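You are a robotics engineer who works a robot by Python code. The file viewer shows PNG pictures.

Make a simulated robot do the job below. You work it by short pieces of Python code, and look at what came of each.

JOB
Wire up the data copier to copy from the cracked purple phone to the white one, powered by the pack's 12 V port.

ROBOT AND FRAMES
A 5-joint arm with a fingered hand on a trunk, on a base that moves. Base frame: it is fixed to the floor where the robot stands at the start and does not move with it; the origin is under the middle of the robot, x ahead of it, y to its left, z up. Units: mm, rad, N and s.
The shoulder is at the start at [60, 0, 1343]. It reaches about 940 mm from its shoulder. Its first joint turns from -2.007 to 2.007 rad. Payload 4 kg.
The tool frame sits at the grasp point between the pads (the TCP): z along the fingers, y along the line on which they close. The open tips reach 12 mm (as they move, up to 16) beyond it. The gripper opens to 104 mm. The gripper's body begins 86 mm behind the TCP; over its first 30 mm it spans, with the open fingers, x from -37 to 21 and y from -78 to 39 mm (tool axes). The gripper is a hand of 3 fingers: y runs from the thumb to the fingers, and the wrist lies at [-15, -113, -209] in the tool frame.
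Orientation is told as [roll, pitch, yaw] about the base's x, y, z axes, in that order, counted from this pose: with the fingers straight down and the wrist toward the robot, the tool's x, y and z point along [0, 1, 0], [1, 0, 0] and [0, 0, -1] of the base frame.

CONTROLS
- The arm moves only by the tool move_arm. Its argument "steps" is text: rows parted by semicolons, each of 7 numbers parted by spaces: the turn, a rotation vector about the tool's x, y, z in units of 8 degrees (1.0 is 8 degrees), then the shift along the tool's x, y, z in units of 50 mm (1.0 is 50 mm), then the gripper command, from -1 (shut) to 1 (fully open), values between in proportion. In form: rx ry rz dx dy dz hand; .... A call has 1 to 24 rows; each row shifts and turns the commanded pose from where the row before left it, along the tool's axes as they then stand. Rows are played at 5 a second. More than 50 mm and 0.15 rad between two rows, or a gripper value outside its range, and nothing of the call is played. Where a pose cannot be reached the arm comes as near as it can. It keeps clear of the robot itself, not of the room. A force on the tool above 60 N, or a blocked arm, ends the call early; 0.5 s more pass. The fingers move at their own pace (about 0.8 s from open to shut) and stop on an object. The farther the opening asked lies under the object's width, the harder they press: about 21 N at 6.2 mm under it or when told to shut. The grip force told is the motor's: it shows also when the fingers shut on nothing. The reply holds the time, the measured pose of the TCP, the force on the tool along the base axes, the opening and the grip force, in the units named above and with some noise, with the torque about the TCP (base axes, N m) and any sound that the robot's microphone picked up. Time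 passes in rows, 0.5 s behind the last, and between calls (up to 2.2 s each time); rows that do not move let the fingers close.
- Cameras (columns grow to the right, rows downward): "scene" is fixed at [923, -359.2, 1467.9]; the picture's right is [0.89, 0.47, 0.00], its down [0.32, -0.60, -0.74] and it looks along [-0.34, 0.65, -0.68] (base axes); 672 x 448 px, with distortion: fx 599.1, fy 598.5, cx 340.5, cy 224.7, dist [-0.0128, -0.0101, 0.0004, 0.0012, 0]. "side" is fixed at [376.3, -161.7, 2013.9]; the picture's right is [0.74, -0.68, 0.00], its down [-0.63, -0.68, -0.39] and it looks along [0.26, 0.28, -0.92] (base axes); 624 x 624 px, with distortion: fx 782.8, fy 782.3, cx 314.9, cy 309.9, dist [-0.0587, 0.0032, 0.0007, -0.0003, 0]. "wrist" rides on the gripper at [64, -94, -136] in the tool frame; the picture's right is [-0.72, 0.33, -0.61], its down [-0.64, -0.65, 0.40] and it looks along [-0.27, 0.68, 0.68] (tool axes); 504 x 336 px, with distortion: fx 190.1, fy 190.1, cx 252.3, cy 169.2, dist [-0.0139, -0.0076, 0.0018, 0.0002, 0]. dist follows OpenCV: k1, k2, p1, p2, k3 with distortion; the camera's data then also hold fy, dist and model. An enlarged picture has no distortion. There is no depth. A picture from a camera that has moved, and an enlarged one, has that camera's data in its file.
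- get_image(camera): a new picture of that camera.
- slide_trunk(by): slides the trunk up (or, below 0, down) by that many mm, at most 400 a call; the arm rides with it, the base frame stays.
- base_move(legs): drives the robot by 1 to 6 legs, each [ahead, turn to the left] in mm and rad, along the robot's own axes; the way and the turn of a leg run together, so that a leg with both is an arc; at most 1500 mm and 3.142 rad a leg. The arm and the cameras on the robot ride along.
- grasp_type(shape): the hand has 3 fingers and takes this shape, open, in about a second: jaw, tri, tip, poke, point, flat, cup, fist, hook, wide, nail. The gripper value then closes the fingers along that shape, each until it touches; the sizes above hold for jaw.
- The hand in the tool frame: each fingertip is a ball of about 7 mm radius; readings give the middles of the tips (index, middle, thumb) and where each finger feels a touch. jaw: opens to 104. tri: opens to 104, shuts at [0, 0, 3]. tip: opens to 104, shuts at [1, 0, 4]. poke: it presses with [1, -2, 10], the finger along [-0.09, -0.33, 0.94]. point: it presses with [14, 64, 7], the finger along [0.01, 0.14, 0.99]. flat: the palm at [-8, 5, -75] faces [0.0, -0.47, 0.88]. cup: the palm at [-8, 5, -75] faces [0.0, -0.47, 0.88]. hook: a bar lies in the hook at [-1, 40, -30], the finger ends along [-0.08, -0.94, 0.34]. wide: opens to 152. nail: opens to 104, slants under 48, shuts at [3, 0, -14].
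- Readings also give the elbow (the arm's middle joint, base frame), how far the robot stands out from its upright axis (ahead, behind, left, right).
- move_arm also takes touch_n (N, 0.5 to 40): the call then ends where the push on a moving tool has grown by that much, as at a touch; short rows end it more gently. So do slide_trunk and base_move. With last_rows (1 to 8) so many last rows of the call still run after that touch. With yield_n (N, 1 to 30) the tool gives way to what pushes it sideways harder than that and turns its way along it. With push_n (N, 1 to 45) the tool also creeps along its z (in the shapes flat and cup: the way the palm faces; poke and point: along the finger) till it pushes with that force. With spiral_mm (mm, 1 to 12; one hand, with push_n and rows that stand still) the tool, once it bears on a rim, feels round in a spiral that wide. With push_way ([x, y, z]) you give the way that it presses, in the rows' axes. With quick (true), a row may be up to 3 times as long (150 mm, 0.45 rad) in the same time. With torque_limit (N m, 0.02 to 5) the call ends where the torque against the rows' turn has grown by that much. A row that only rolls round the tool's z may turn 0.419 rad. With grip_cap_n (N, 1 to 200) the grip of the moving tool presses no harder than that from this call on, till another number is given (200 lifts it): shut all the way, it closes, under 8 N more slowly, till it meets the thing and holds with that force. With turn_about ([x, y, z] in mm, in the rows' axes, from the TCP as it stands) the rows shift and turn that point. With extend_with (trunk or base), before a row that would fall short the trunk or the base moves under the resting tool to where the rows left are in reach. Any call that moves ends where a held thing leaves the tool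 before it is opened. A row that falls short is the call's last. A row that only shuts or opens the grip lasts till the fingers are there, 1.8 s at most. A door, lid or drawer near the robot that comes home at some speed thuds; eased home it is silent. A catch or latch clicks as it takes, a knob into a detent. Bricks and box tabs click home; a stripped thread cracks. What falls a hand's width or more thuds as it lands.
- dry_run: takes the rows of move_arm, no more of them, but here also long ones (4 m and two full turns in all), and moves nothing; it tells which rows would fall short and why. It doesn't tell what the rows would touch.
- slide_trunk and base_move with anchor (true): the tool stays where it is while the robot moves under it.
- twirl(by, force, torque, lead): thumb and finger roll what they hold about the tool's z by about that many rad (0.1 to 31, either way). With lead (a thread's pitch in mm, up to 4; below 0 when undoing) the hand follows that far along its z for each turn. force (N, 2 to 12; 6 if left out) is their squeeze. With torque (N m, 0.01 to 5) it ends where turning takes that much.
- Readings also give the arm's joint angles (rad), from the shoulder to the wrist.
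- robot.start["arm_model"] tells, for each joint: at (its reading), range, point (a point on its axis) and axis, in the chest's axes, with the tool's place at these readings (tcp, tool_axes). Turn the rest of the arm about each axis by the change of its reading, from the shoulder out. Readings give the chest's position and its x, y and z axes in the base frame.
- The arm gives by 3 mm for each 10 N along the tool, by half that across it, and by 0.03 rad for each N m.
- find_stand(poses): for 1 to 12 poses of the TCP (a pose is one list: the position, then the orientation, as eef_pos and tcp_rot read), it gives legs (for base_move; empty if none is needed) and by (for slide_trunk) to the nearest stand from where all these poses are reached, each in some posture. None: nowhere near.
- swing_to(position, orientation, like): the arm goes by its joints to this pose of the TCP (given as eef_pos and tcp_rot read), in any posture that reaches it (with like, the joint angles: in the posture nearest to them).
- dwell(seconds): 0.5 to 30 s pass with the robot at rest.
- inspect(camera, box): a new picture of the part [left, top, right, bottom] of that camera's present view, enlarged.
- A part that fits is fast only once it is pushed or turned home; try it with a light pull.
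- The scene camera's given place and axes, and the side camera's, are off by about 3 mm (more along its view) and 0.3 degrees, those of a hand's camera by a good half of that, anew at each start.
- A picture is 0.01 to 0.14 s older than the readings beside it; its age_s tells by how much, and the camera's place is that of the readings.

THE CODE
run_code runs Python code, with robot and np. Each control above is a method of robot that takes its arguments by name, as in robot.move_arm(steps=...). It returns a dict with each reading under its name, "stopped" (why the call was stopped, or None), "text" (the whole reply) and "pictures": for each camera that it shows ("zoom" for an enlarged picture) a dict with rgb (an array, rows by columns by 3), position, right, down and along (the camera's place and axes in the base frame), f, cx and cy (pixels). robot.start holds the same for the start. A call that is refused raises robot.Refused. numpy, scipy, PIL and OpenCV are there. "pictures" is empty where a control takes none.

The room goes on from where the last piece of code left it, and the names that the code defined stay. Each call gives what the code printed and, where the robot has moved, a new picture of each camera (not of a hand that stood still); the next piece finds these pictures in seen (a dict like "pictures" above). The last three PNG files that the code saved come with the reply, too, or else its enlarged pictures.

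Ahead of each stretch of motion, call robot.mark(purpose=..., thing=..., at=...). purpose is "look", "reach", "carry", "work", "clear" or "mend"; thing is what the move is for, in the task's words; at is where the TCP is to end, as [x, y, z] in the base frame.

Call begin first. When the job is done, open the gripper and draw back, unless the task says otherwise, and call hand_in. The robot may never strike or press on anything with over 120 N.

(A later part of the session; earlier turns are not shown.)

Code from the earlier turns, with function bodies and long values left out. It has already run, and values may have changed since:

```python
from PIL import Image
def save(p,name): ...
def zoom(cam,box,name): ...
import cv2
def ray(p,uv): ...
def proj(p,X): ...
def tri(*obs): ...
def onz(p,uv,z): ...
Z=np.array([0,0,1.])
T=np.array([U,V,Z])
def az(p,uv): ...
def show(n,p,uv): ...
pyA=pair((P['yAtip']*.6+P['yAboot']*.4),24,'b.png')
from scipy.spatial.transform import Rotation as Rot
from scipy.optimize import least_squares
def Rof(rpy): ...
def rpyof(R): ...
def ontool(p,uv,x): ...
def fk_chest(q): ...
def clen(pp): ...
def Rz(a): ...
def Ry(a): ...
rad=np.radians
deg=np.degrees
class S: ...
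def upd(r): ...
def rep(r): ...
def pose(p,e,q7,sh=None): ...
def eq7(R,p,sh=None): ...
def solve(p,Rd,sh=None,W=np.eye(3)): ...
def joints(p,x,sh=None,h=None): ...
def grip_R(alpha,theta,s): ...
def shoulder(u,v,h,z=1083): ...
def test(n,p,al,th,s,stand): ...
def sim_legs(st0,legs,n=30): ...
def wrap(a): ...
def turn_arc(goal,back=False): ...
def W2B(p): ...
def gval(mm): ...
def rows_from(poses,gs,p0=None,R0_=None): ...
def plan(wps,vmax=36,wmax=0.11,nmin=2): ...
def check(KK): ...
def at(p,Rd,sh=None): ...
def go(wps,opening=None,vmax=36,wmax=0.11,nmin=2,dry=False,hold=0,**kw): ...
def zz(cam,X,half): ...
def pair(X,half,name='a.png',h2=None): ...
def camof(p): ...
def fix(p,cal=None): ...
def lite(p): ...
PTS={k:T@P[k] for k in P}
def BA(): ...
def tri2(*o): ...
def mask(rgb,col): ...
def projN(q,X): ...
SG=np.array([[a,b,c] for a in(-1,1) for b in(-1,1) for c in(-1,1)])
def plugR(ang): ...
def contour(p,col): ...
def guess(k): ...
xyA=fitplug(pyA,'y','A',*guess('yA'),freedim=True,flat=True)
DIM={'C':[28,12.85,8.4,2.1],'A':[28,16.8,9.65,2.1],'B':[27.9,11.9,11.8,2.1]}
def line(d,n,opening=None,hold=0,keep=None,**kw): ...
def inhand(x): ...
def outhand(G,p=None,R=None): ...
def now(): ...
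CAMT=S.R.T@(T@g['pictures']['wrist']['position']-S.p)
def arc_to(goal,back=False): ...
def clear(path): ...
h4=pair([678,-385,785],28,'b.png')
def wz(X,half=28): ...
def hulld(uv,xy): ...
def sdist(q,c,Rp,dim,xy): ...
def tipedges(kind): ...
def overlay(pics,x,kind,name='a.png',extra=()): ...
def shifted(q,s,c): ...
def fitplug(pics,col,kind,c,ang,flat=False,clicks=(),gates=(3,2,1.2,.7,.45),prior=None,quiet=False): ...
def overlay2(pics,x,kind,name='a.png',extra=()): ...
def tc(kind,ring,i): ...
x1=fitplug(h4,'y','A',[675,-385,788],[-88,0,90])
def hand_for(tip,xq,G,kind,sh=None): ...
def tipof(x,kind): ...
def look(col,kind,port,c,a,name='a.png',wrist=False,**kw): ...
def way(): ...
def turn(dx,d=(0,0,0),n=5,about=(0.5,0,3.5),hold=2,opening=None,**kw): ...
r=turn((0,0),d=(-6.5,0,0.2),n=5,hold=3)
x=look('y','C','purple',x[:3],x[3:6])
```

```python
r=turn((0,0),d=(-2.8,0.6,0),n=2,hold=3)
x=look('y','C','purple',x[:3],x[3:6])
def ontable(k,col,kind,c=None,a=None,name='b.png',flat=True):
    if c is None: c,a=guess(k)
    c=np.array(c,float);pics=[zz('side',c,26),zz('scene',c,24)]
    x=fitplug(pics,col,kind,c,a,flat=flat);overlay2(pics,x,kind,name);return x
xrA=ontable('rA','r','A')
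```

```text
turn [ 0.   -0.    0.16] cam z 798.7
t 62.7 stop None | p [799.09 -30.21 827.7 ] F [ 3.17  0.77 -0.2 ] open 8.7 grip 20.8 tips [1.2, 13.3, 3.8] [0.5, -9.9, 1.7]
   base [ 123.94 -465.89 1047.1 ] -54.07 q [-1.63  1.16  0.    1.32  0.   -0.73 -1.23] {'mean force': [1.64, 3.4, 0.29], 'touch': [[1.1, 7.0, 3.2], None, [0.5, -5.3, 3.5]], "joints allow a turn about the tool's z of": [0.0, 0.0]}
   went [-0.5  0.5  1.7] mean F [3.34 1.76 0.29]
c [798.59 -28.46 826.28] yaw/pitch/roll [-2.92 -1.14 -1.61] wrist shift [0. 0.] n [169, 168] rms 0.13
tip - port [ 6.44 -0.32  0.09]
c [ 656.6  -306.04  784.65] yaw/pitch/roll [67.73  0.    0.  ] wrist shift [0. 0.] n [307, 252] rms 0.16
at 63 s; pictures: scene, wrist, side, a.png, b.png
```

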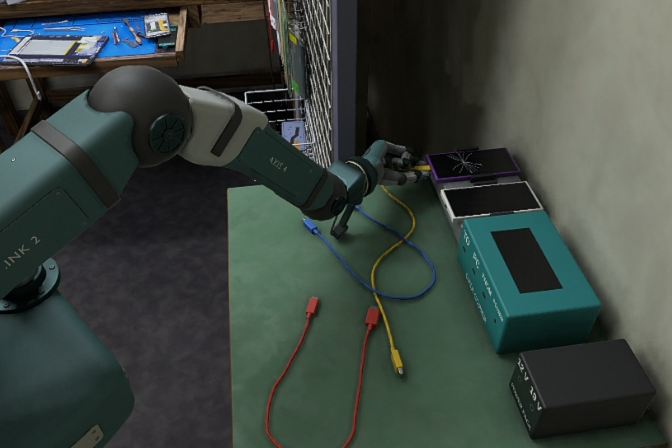

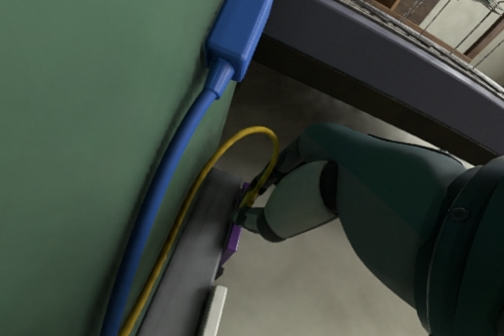

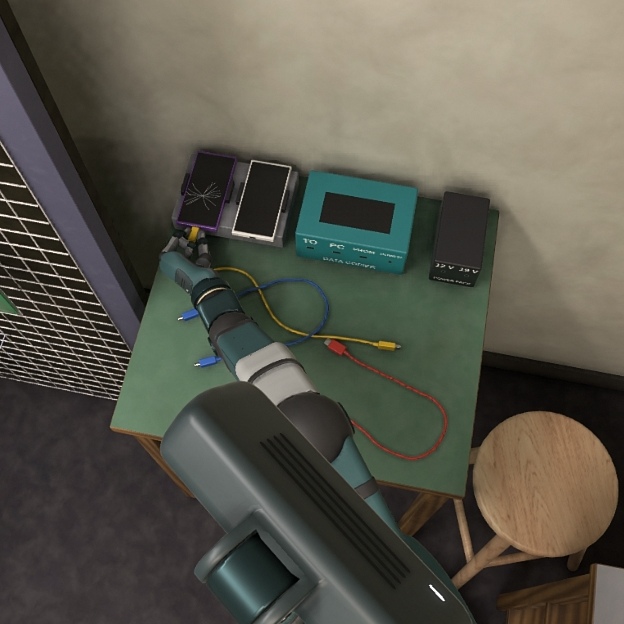

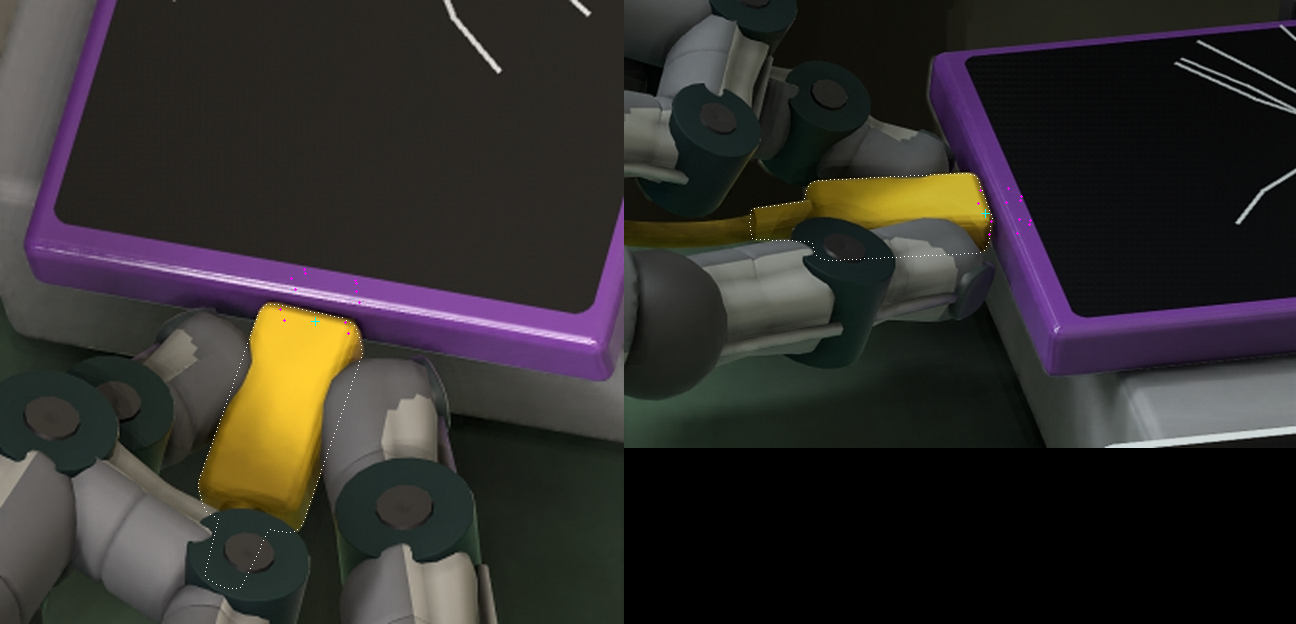

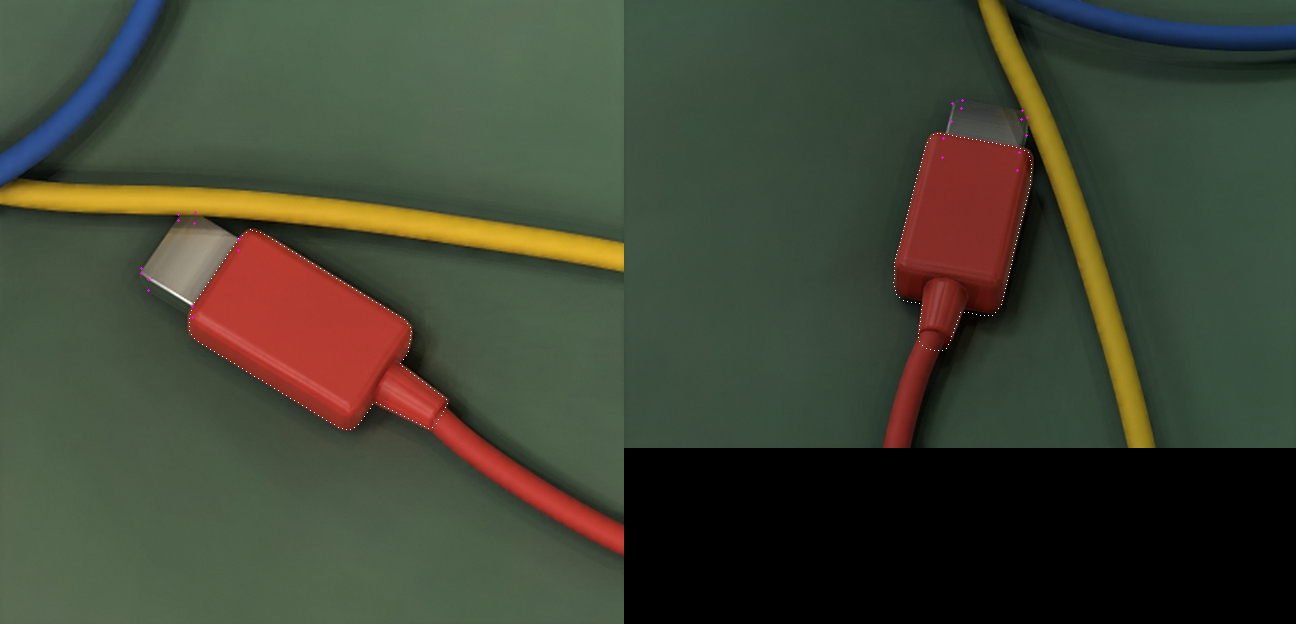

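```python
SPH=[((0,19,3),9),((0,-19,3),9),((-14,31,-32),11),((-11,0,-30),10),((12,34,-83),10),((-12,34,-83),10),((0,-30,-18),12),((0,-38,-55),13),((-3,0,-105),25),((-8,-35,-120),30),((-15,-65,-145),43),((-15,-113,-209),52),((67,-102,-144),15),((35,-90,-150),8)]
SN=['idx','thumb','midPIP','midDIP','MCPi','MCPm','thIP','thMCP','palm','palm2','flange','wrist','cam','bracket']
BOX={'table':((450,-546,700),(973,28,780)),'phones':((812,-185,780),(960,27,835)),'copier':((810.5,-391,780),(945,-207,868)),'pack':((810,-520,780),(950,-439,868)),'post':((650,47,0),(697,101,2000)),'grid':((570,140,0),(697,1200,2000)),'wall':((975,-2000,0),(1100,2000,3000))}
def room(poses,top=4):
    out={}
    for p,R in poses:
        for n,(c,rr) in zip(SN,SPH):
            X=p+R@np.array(c,float)
            for b,(lo,hi) in BOX.items():
                d=np.linalg.norm(np.maximum(0,np.maximum(np.array(lo)-X,X-np.array(hi))))-rr
                out[n,b]=min(out.get((n,b),1e9),round(d,1))
    print('   room',sorted([(float(v),k) for k,v in out.items()])[:top])
def pick_pose(xp,theta,s,back=2.0,z=None,along=0,dyaw=0):
    al=xp[3];pv=np.array([np.cos(rad(al)),np.sin(rad(al)),0]);Rd=grip_R(al+dyaw,theta,s)
    c=xp[:3]-(back+along)*pv;p=c-Rd@[0.5,0.6,3.4];p[2]=z
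    x_,R,err=solve(p,Rd);return p,x_,R,err
for th in (40,42,44,46): print(th,pick_pose(xrA,th,-1,z=792)[3])
pB,xB,RB,err=pick_pose(xrA,43,-1,z=796,along=31);print(pB,xB,err)
x0=np.array(eq7(S.R,S.p))
wps=[(S.p+[-10,0,35],x0+[.05,0]),((745,-90,895),(2.0,-0.75)),((665,-270,880),(2.15,0.6)),(pB+[0,0,30],xB),(pB,xB)]
poses,KK=plan(wps,30,.12);room(poses[1:-1],8);go(wps,dry=True,vmax=30,wmax=.12);
```

```text
40 [0.11 0.04 0.14]
42 [-0.43 -0.14 -0.6 ]
44 [-0.92 -0.3  -1.35]
46 [-1.35 -0.45 -2.09]
[ 642.52 -338.84  796.  ] [2.2  0.96] [-1.9  -0.54 -2.67]
   room [(13.7, ('thumb', 'table')), (14.5, ('idx', 'table')), (26.2, ('thIP', 'table')), (26.7, ('thumb', 'phones')), (29.7, ('midPIP', 'table')), (29.9, ('idx', 'phones')), (30.5, ('midDIP', 'table')), (35.7, ('MCPi', 'post'))]
rows 24 qmin [-1.64  0.48  1.34 -0.81 -1.23] qmax [-1.22  1.12  2.36 -0.41  0.96] Dmax 590 ok
every row is in reach
fingertips at the last pose, as now bent (base frame): [[730.0, 112.0, 791.0], [725.0, 62.0, 831.0], [709.0, 106.0, 792.0]]
at 63 s; pictures: scene, wrist, side
```

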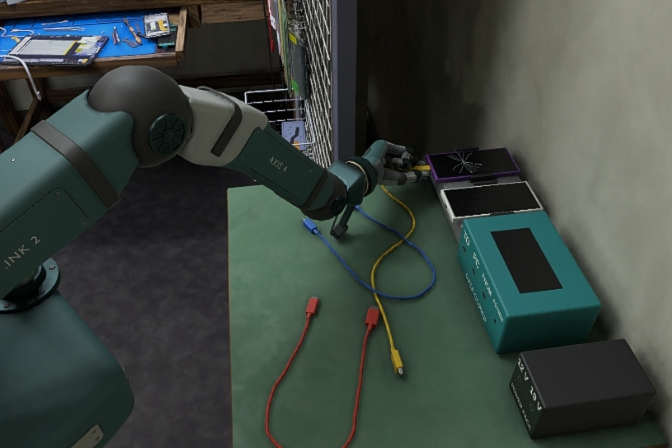

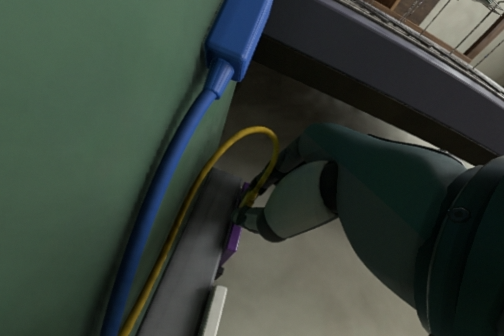

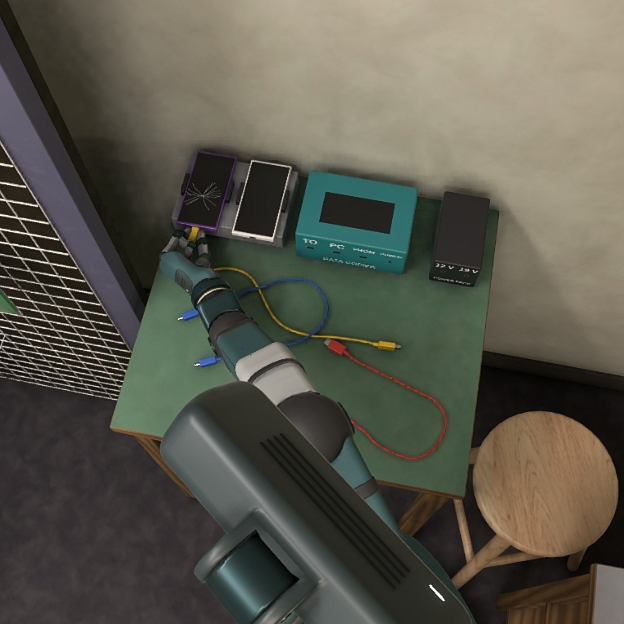

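```python
robot.mark(purpose="clear",thing="yellow cable's small plug",at=W2B(S.p+[-10,0,35]))
r=turn((0,0),d=(1,0.7,0),n=1,hold=1,opening=24)
pB,xB,RB,err=pick_pose(xrA,42,-1,z=797,along=31)
x0=np.array(eq7(S.R,S.p))
wps=[(S.p+[-10,0,35],x0+[.05,0]),((745,-90,895),(2.0,-0.75)),((665,-270,880),(2.15,0.6)),(pB+[0,0,30],xB),(pB,xB)]
robot.mark(purpose="reach",thing="red cable's wide plug",at=W2B(pB))
r=go(wps,vmax=27,wmax=.115,hold=1)
def tipsW(): return [S.p+S.R@t for t in S.tips[[0,2]]]
def view(X,half=30,name='a.png',extra=None,wrist=False):
    pics=[zz('side',X,half),zz('scene',X,half*.9)]+([wz(X,45)] if wrist else []);ims=[]
    for p in pics:
        im=p['rgb'].copy()
        for Y in (tipsW() if extra is None else extra): cv2.drawMarker(im,tuple(int(round(t)) for t in proj(fix(p),Y)),(0,255,255),cv2.MARKER_CROSS,9,1)
        ims.append(im)
    out=np.zeros((784 if wrist else 624,624+672,3),np.uint8);out[:624,:624]=ims[0];out[:448,624:]=ims[1]
    if wrist: out[448:448+ims[2].shape[0],624:624+ims[2].shape[1]]=ims[2]
    Image.fromarray(out).save(name);return pics
h=view(S.p+[8,10,-8],32,wrist=True);print(tipsW())
view(PTS['purple']+[-25,0,0],35,'b.png',extra=[]);
```

```text
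turn [-0.    0.   -0.01] cam z 800.2
t 63.7 stop None | p [797.96 -29.38 824.8 ] F [0.33 1.12 0.5 ] open 24.5 grip 0.0 tips [0.1, 20.2, 4.3] [0.1, -20.2, 3.5]
   base [ 123.72 -465.85 1047.1 ] -54.04 q [-1.63  1.16  0.    1.32  0.   -0.73 -1.23] {"joints allow a turn about the tool's z of": [0.0, 0.0]}
   went [-1.13  0.83 -2.9 ] mean F [0. 0. 0.]
rows 24 qmin [-1.64  0.48  1.34 -0.79 -1.23] qmax [-1.22  1.12  2.35 -0.41  0.94] Dmax 590 ok
t 69.6 stop None | p [ 642.38 -339.91  798.1 ] F [-0.2  0.4  0.6] open 25.1 grip 0.0 tips [0.1, 19.3, 3.9] [0.1, -20.2, 3.5]
   base [ 123.52 -465.95 1047.1 ] -54.06 q [-1.22  0.67  0.    2.33  0.   -0.8   0.94] {"joints allow a turn about the tool's z of": [0.0, 0.0]}
   miss [-0.16 -1.11  1.1 ] [ 0.15 -0.26  0.02]
[array([ 661.08, -345.55,  795.64]), array([ 625.03, -329.4 ,  795.08])]
at 70 s; pictures: scene, wrist, side, a.png, b.png
```

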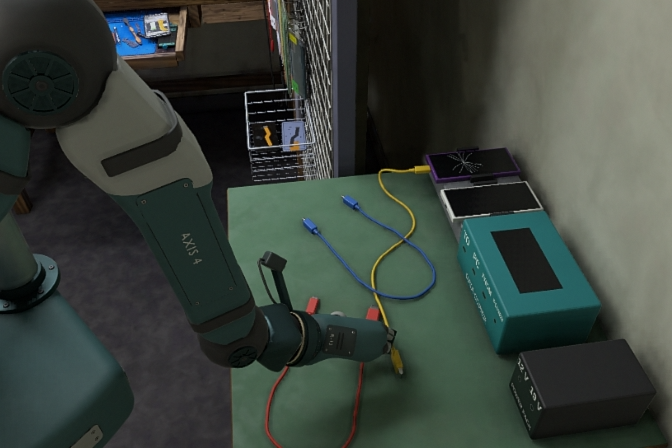

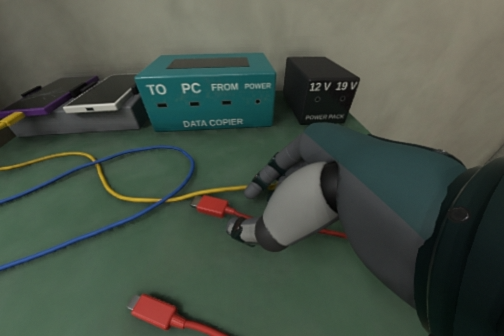

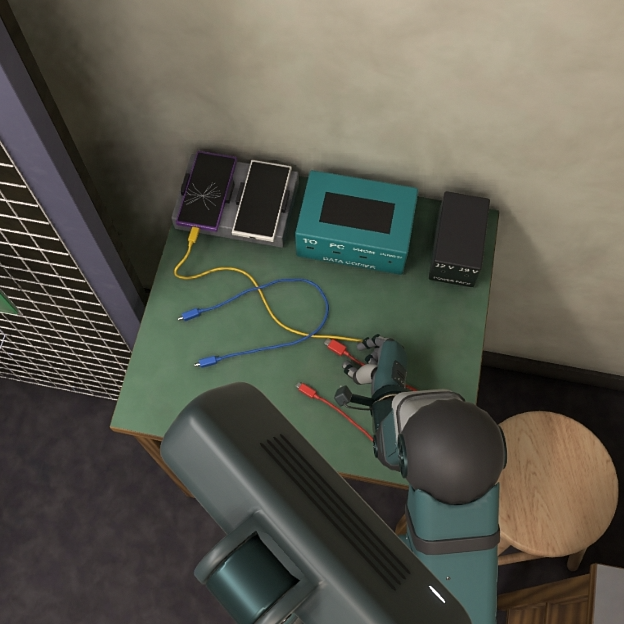

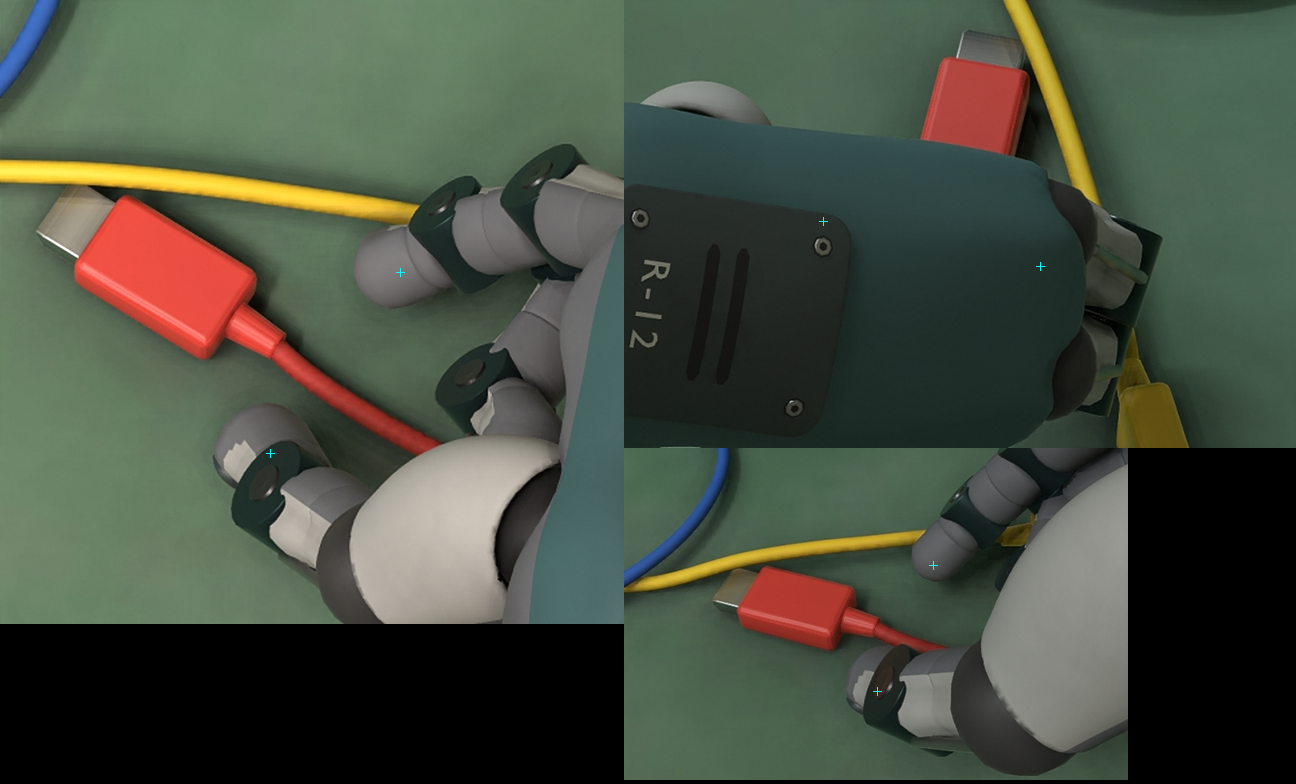

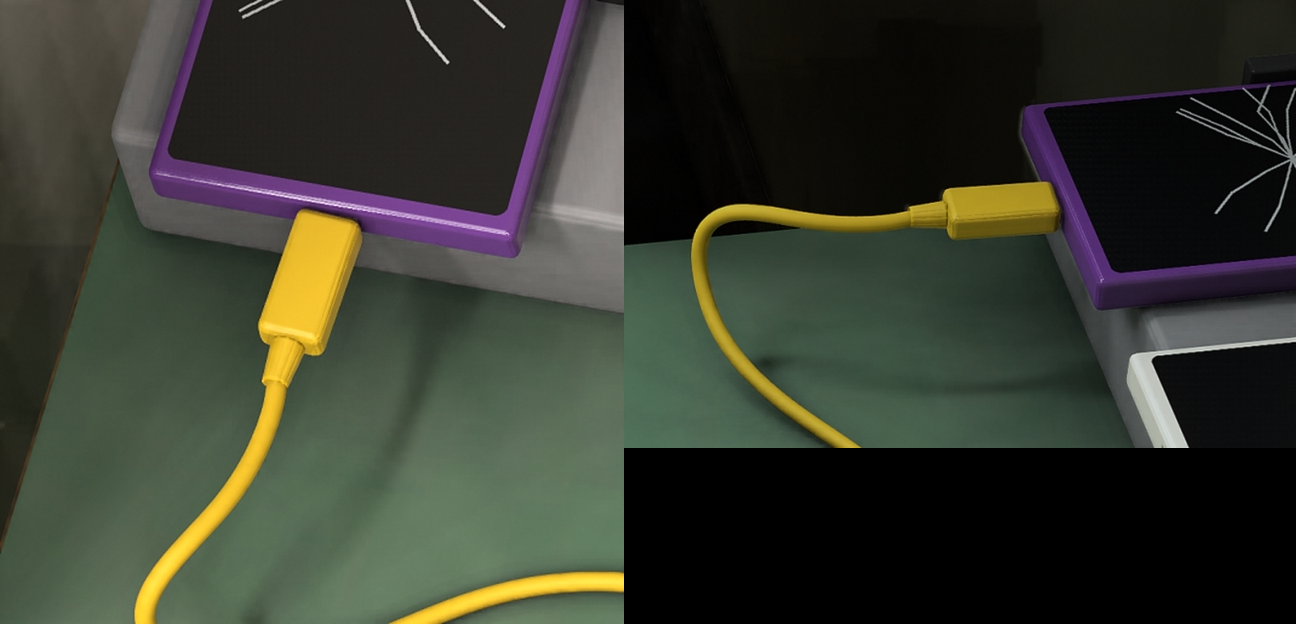

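```python
pv=np.array([np.cos(rad(xrA[3])),np.sin(rad(xrA[3])),0])
r=line(pv*2+[0,0,-9],9,touch_n=1.5);print(r.get('touch'))
zt=S.p[2]
pG,xG,RG_,err=pick_pose(xrA,42,-1,z=zt+0.5,back=2.5)
robot.mark(purpose="reach",thing="red cable's wide plug",at=W2B(pG))
r=go([(pG,xG)],vmax=6,hold=2);print(r.get('touch'))
h=view(S.p+[5,0,-8],32,wrist=True);print(tipsW())
```

```text
t 71.6 stop stopped in row 7: the force on the tool changed by as much as was asked; the commanded pose now lies on the row's line, as far along as the tool got | p [ 643.67 -337.14  792.4 ] F [-0.67 -0.75  1.4 ] open 25.0 grip 0.1 tips [0.1, 19.3, 3.9] [0.1, -20.2, 3.5]
   base [ 123.6  -466.01 1047.1 ] -54.06 q [-1.22  0.69  0.    2.32  0.   -0.81  0.95] {'touch': [None, None, [-5.6, -21.2, 11.0]], "joints allow a turn about the tool's z of": [0.0, 0.0], 'stopped in row 7': "the force on the tool changed by as much as was asked; the commanded pose now lies on the row's line, as far along as the tool got"}
   went [ 1.3   2.77 -5.7 ]
[None, None, [-5.6, -21.2, 11.0]]
rows 7 qmin [-1.26  0.69  2.25 -0.8   0.95] qmax [-1.22  0.71  2.31 -0.75  0.97] Dmax 366 ok
t 73.6 stop None | p [ 653.44 -310.06  792.8 ] F [ 0.34 -0.38 -0.1 ] open 26.3 grip 0.1 tips [0.1, 19.3, 3.9] [0.0, -19.8, 2.1]
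   base [ 123.66 -465.93 1047.1 ] -54.05 q [-1.26  0.71  0.    2.25  0.   -0.75  0.97] {'mean force': [-0.14, -0.04, 0.12], "joints allow a turn about the tool's z of": [0.0, 0.0]}
   miss [-0.65  0.52 -0.1 ] [-0.12  0.14  0.1 ]
None
[array([ 672.27, -315.09,  790.02]), array([ 635.73, -301.1 ,  791.15])]
at 74 s; pictures: scene, wrist, side, a.png
```

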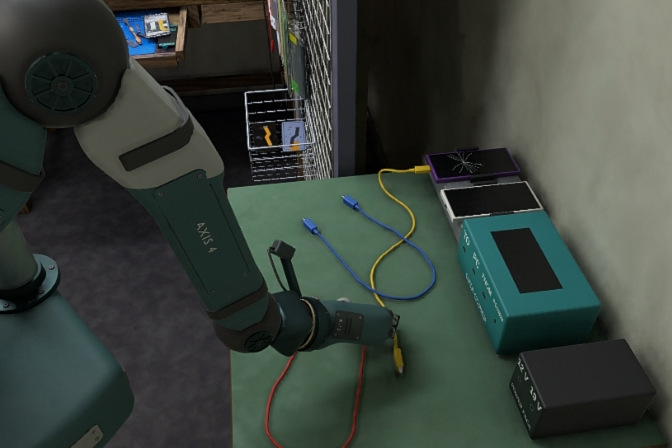

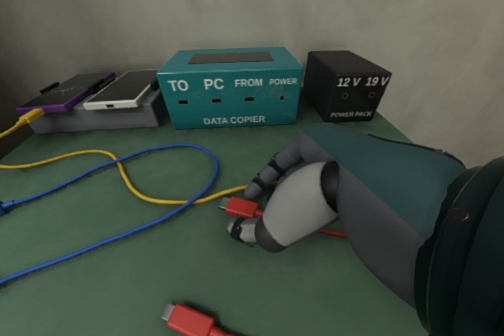

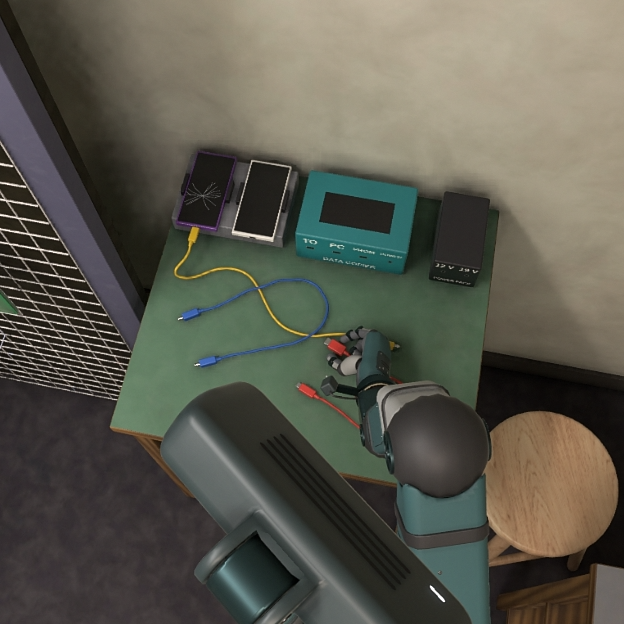

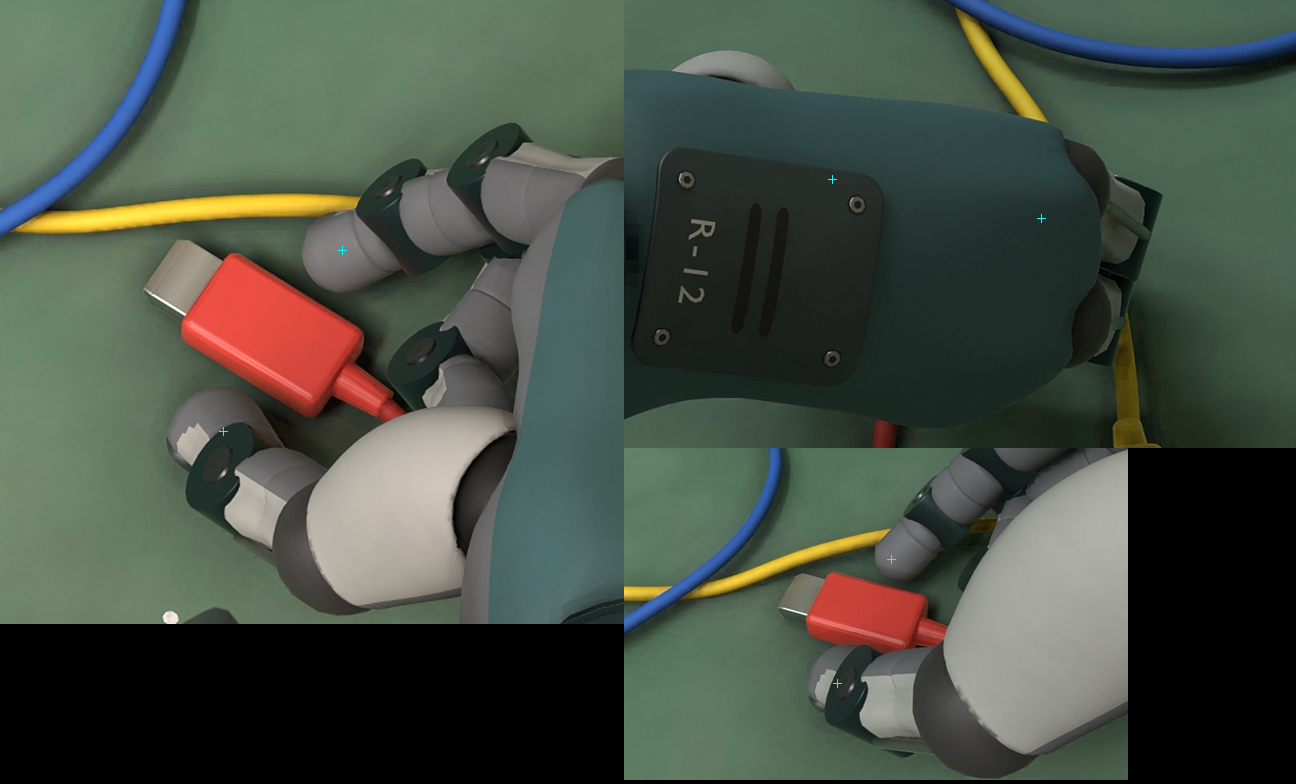

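```python
for n,u1,u2 in [('idx',(343,251),(898-624,555-448)),('th',(213,433),(839-624,679-448))]: print(n,tri2((h[0],u1),(h[2],u2)))
x=fitplug([h[0],h[2]],'r','A',xrA[:3],xrA[3:6],flat=True)
a=zoom('wrist',[205,180,289,250],'a.png');print([proj(fix(a),t) for t in tipsW()])
```

```text
idx (array([ 670.68, -316.24,  793.59]), [0.77, 0.77])
th (array([ 633.12, -300.83,  796.95]), [1.13, 1.13])
c [ 656.73 -305.94  784.56] yaw/pitch/roll [67.64  0.    0.  ] wrist shift [ 2.18 -1.4 ] n [250, 126] rms 0.14
[array([258.83,  62.38]), array([190.01, 222.27])]
at 74 s; pictures: a.png
```

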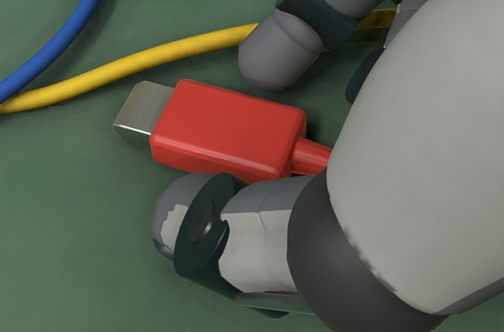

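```python
def down(): return [float(t) for t in S.R.T@(-Z)]
r=turn((0,0),d=S.R[:,1]*1.2+[0,0,-1.2],n=2,hold=3,push_n=3,push_way=down());print(r.get('touch'),tipsW())
r=turn((0,0),n=1,hold=5,opening=0,grip_cap_n=200);print(r.get('touch'),tipsW())
h=[zz('side',xrA[:3],24),wz(xrA[:3],34)]
x=fitplug(h,'r','A',xrA[:3],xrA[3:6],prior=lambda x:(x[6:]-[2.18,-1.4])*3);overlay2(h,x,'A')
```

```text
turn [ 0.    0.   -0.08] cam z 934.7
t 75.1 stop None | p [ 653.15 -309.1   791.6 ] F [0.46 0.28 3.9 ] open 22.4 grip 0.0 tips [0.2, 17.2, 3.3] [0.8, -18.8, 3.0]
   base [ 123.32 -466.05 1047.1 ] -54.06 q [-1.26  0.71  0.    2.25  0.   -0.75  0.97] {'mean force': [0.19, -0.69, 3.78], 'touch': [[-5.0, 19.3, 11.2], None, [-5.2, -19.8, 10.9]], "joints allow a turn about the tool's z of": [0.0, 0.0]}
   went [-0.29  0.96 -1.2 ] mean F [-0.26 -0.67  3.78]
[[-5.0, 19.3, 11.2], None, [-5.2, -19.8, 10.9]] [array([ 669.92, -313.64,  789.37]), array([ 636.85, -299.4 ,  789.77])]
   turn [-0. -0.  0.] cam z 934.5
t 76.8 stop None | p [ 655.61 -311.16  793.  ] F [ 2.23 -1.02  4.8 ] open 3.3 grip 20.8 tips [1.6, 12.4, 4.8] [0.9, -12.7, 2.6]
   base [ 123.4  -466.11 1047.1 ] -54.05 q [-1.26  0.71  0.    2.25  0.   -0.75  0.97] {'mean force': [1.53, 0.07, 5.02], 'touch': [[0.8, 9.0, 4.8], None, [-0.1, -9.2, 5.8]], "joints allow a turn about the tool's z of": [0.0, 0.0]}
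   went [ 2.46 -2.06  1.4 ] mean F [ 1.27 -0.85  5.02]
[[0.8, 9.0, 4.8], None, [-0.1, -9.2, 5.8]] [array([ 668.75, -311.98,  790.55]), array([ 644.87, -303.99,  791.58])]
c [ 656.62 -305.81  784.81] yaw/pitch/roll [69.1  -0.54 -2.25] wrist shift [ 1.64 -1.42] n [231, 101] rms 0.16
at 77 s; pictures: scene, wrist, side, a.png
```

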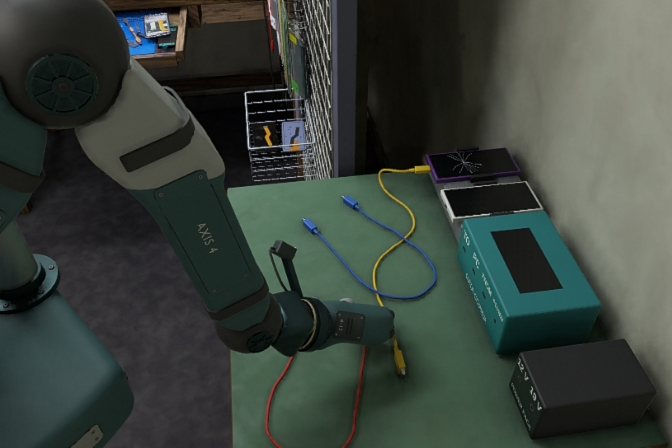

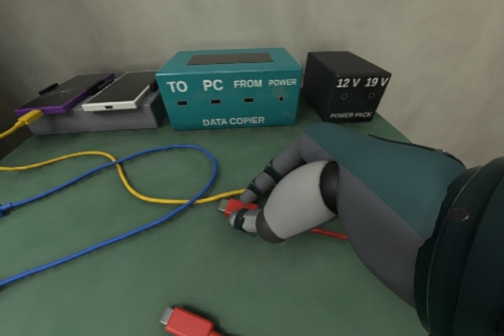

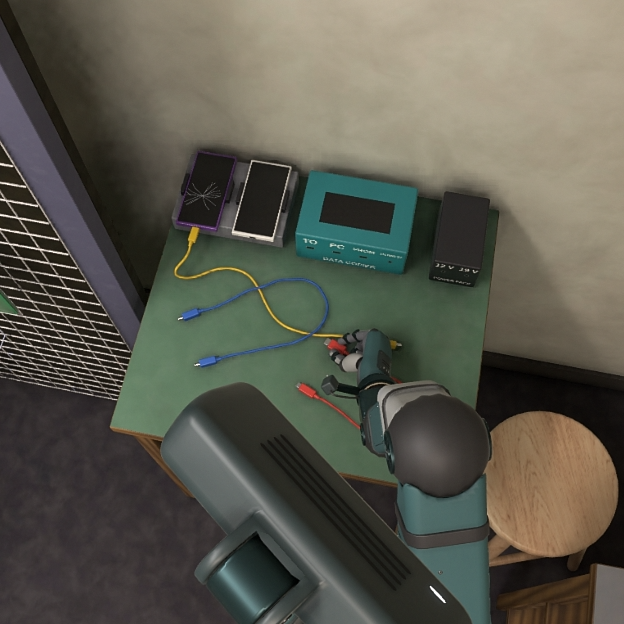

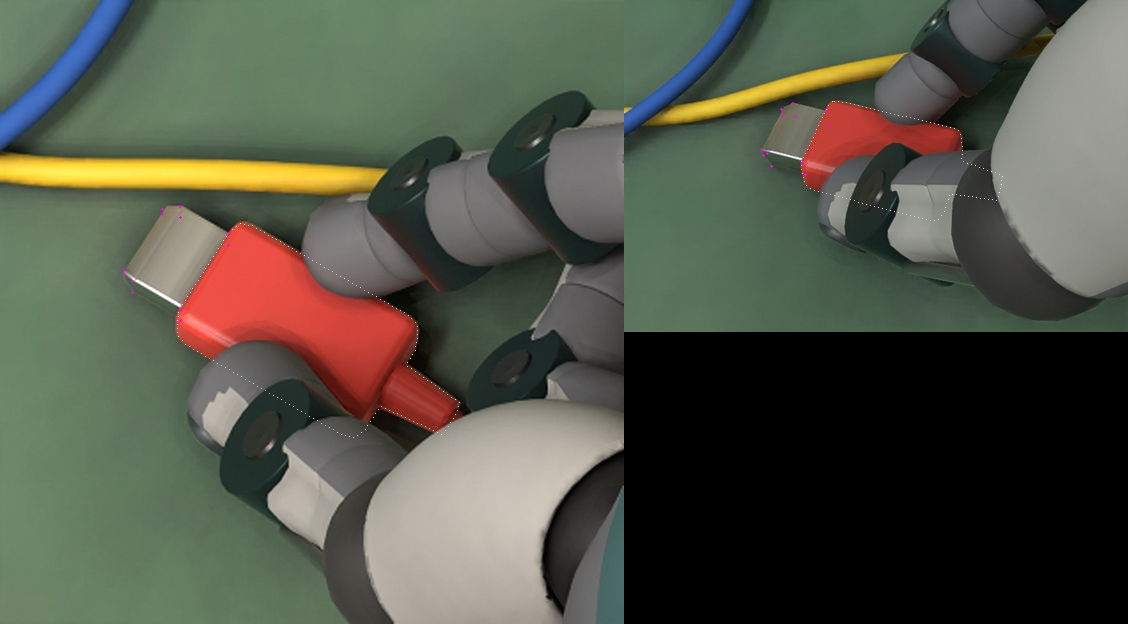

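```python
G=inhand(x)
robot.mark(purpose="carry",thing="red cable's wide plug to the copier's TO port",at=W2B([640,-280,850]))
x0=eq7(S.R,S.p)
r=go([(S.p+[-1,2,14],x0)],vmax=6,hold=1);print(r.get('touch'))
c,a=outhand(G);print(c,a)
h=[zz('side',c,24),wz(c,34)]
x=fitplug(h,'r','A',c,a,prior=lambda x:(x[6:]-[1.9,-1.4])*3);overlay2(h,x,'A')
```

```text
rows 4 qmin [-1.27  0.66  2.25 -0.75  0.97] qmax [-1.26  0.7   2.26 -0.72  0.97] Dmax 366 ok
t 77.9 stop None | p [ 653.11 -308.82  803.5 ] F [-0.08  0.06 -0.3 ] open 1.2 grip 9.7 tips [4.8, 3.5, 3.7] [-0.6, -5.6, 0.7]
   base [ 123.52 -465.95 1047.  ] -54.05 q [-1.27  0.67  0.    2.26  0.   -0.72  0.97] {'touch': [[-0.5, 3.4, 9.5], None, [-1.5, -2.3, 5.1]], "joints allow a turn about the tool's z of": [0.0, 0.0]}
   miss [-1.5   0.34 -3.5 ] [0.01 0.27 0.08]
[[-0.5, 3.4, 9.5], None, [-1.5, -2.3, 5.1]]
[ 654.05 -303.45  795.31] [np.float64(69.44154542611203), np.float64(-0.5887422468916784), np.float64(-1.9615977302025545)]
c [ 650.94 -304.01  794.32] yaw/pitch/roll [ 85.73   4.52 -14.69] wrist shift [2.56 0.12] n [202, 110] rms 0.31
at 78 s; pictures: scene, wrist, side, a.png
```

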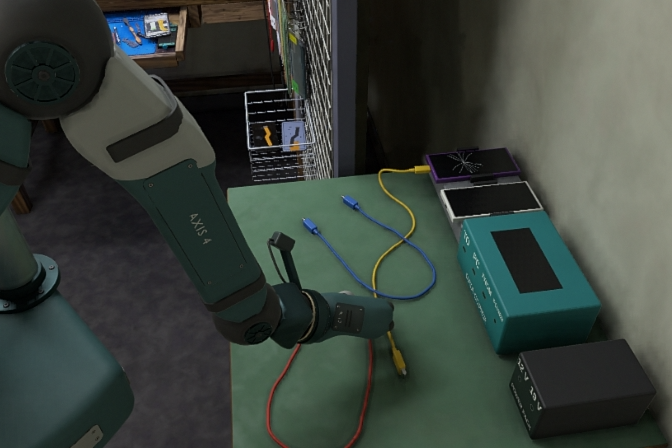

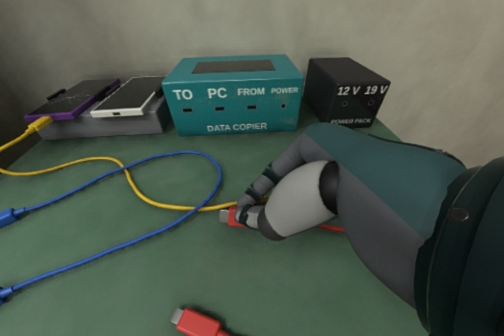

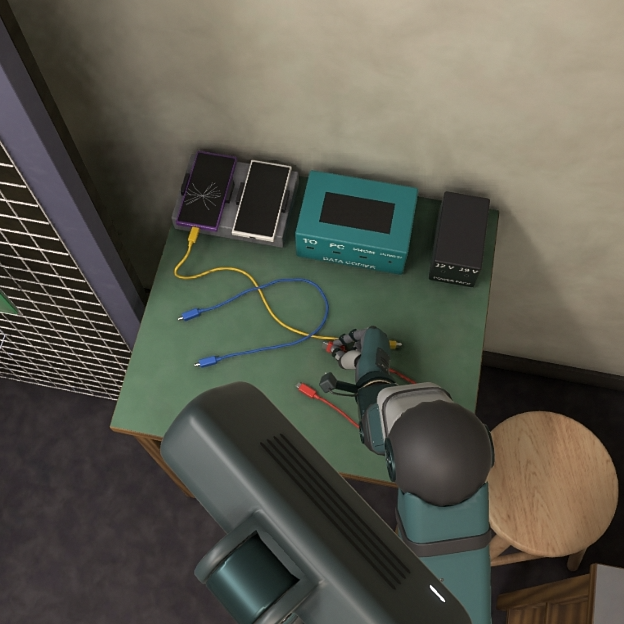

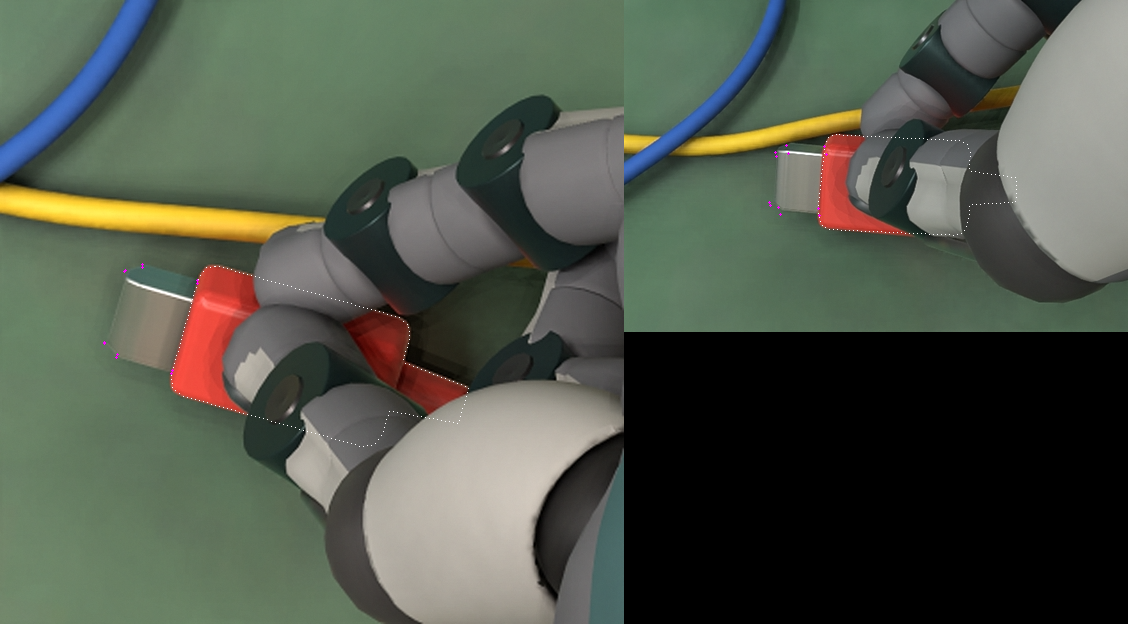

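```python
h=[zz('side',c,24),wz(c,34)]
for r0 in (-45,-60):
    x=fitplug(h,'r','A',[652,-304,792],[85,0,r0],prior=lambda x:(x[6:]-[1.9,-1.4])*3)
overlay2(h,x,'A');print((x[:3]+(SG*[14,8.5,4.5])@plugR(x[3:6]).T)[:,2])
# thickness of the plugs, from flat and on-edge views together
def dimfit(sets,kind):
    xs=[s[2][:6].copy() for s in sets];d0=np.array(DIM[kind],float)
    data=[[(fix(p),contour(p,s[1])) for p in s[0]] for s in sets]
    data=[[(q,xy[np.abs(sdist(q,x_[:3],plugR(x_[3:6]),d0,xy))<.8]) for q,xy in D] for D,x_ in zip(data,xs)]
    def f(v):
        e=[]
        for i,(D,x_) in enumerate(zip(data,xs)):
            y=x_+np.r_[v[4+4*i:8+4*i],0,0];y[4]=0;y[5]=round(y[5]/90)*90
            e+=[sdist(q,y[:3],plugR(y[3:6]),d0+v[:4],xy) for q,xy in D]
        return np.concatenate(e)
    s_=least_squares(f,np.zeros(4+4*len(sets)),loss='cauchy',f_scale=.15);print(d0+s_.x[:4],[x_[2]+s_.x[6+4*i] for i,x_ in enumerate(xs)]);return d0+s_.x[:4]
dA=dimfit([(pyA,'y',xyA),(h4,'y',x1)],'A')
```

```text
c [ 651.63 -304.17  790.57] yaw/pitch/roll [ 82.22   4.26 -42.39] wrist shift [ 1.92 -0.95] n [192, 110] rms 0.18
c [ 651.15 -304.2   791.95] yaw/pitch/roll [ 82.49   4.64 -59.79] wrist shift [ 2.09 -0.68] n [195, 108] rms 0.17
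[795.88 800.4  781.24 785.75 798.15 802.66 783.51 788.02]
[27.92 16.88  8.85  1.72] [np.float64(784.8514454264955), np.float64(788.2540228403976)]
at 78 s; pictures: a.png
```

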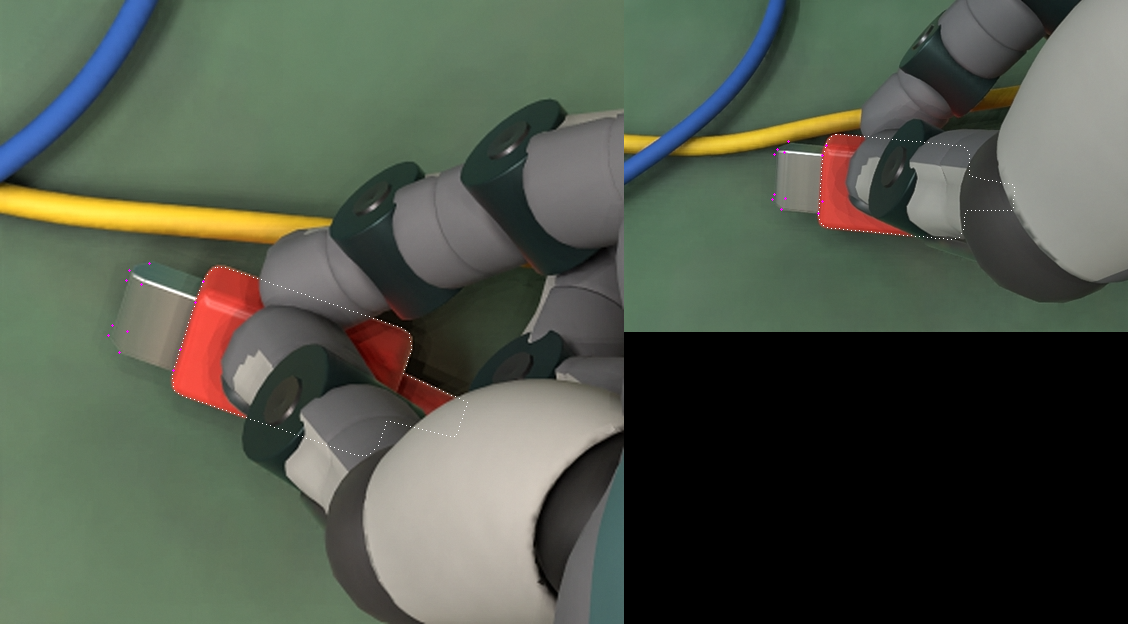

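```python
robot.mark(purpose="mend",thing="red cable's wide plug, rolled in the pinch",at=W2B(S.p+[0,0,-1]))
r=turn((0,0),d=(0,0,-1),n=1,hold=2,opening=26)
c=np.array([655,-304,784.8])
h=[zz('side',c,26),wz(c,40)]
x=fitplug(h,'r','A',c,[76,0,0],flat=True,gates=(5,3,2,1.2,.7,.45));overlay2(h,x,'A',extra=tipsW())
```

```text
turn [0. 0. 0.] cam z 945.8
t 79.2 stop None | p [ 652.55 -308.9   802.5 ] F [-0.34 -0.12 -0.9 ] open 27.7 grip 0.0 tips [-0.2, 21.2, 4.0] [1.0, -20.6, 3.8]
   base [ 123.66 -465.93 1047.1 ] -54.06 q [-1.27  0.67  0.    2.26  0.   -0.73  0.97] {'mean force': [0.01, 0.17, 0.58], "joints allow a turn about the tool's z of": [0.0, 0.0]}
   went [-0.56 -0.08 -1.  ] mean F [0.11 0.13 0.58]
c [ 655.77 -304.2   783.35] yaw/pitch/roll [76.86  0.    0.  ] wrist shift [ 2.03 -1.74] n [295, 107] rms 0.13
at 79 s; pictures: scene, wrist, side, a.png
```

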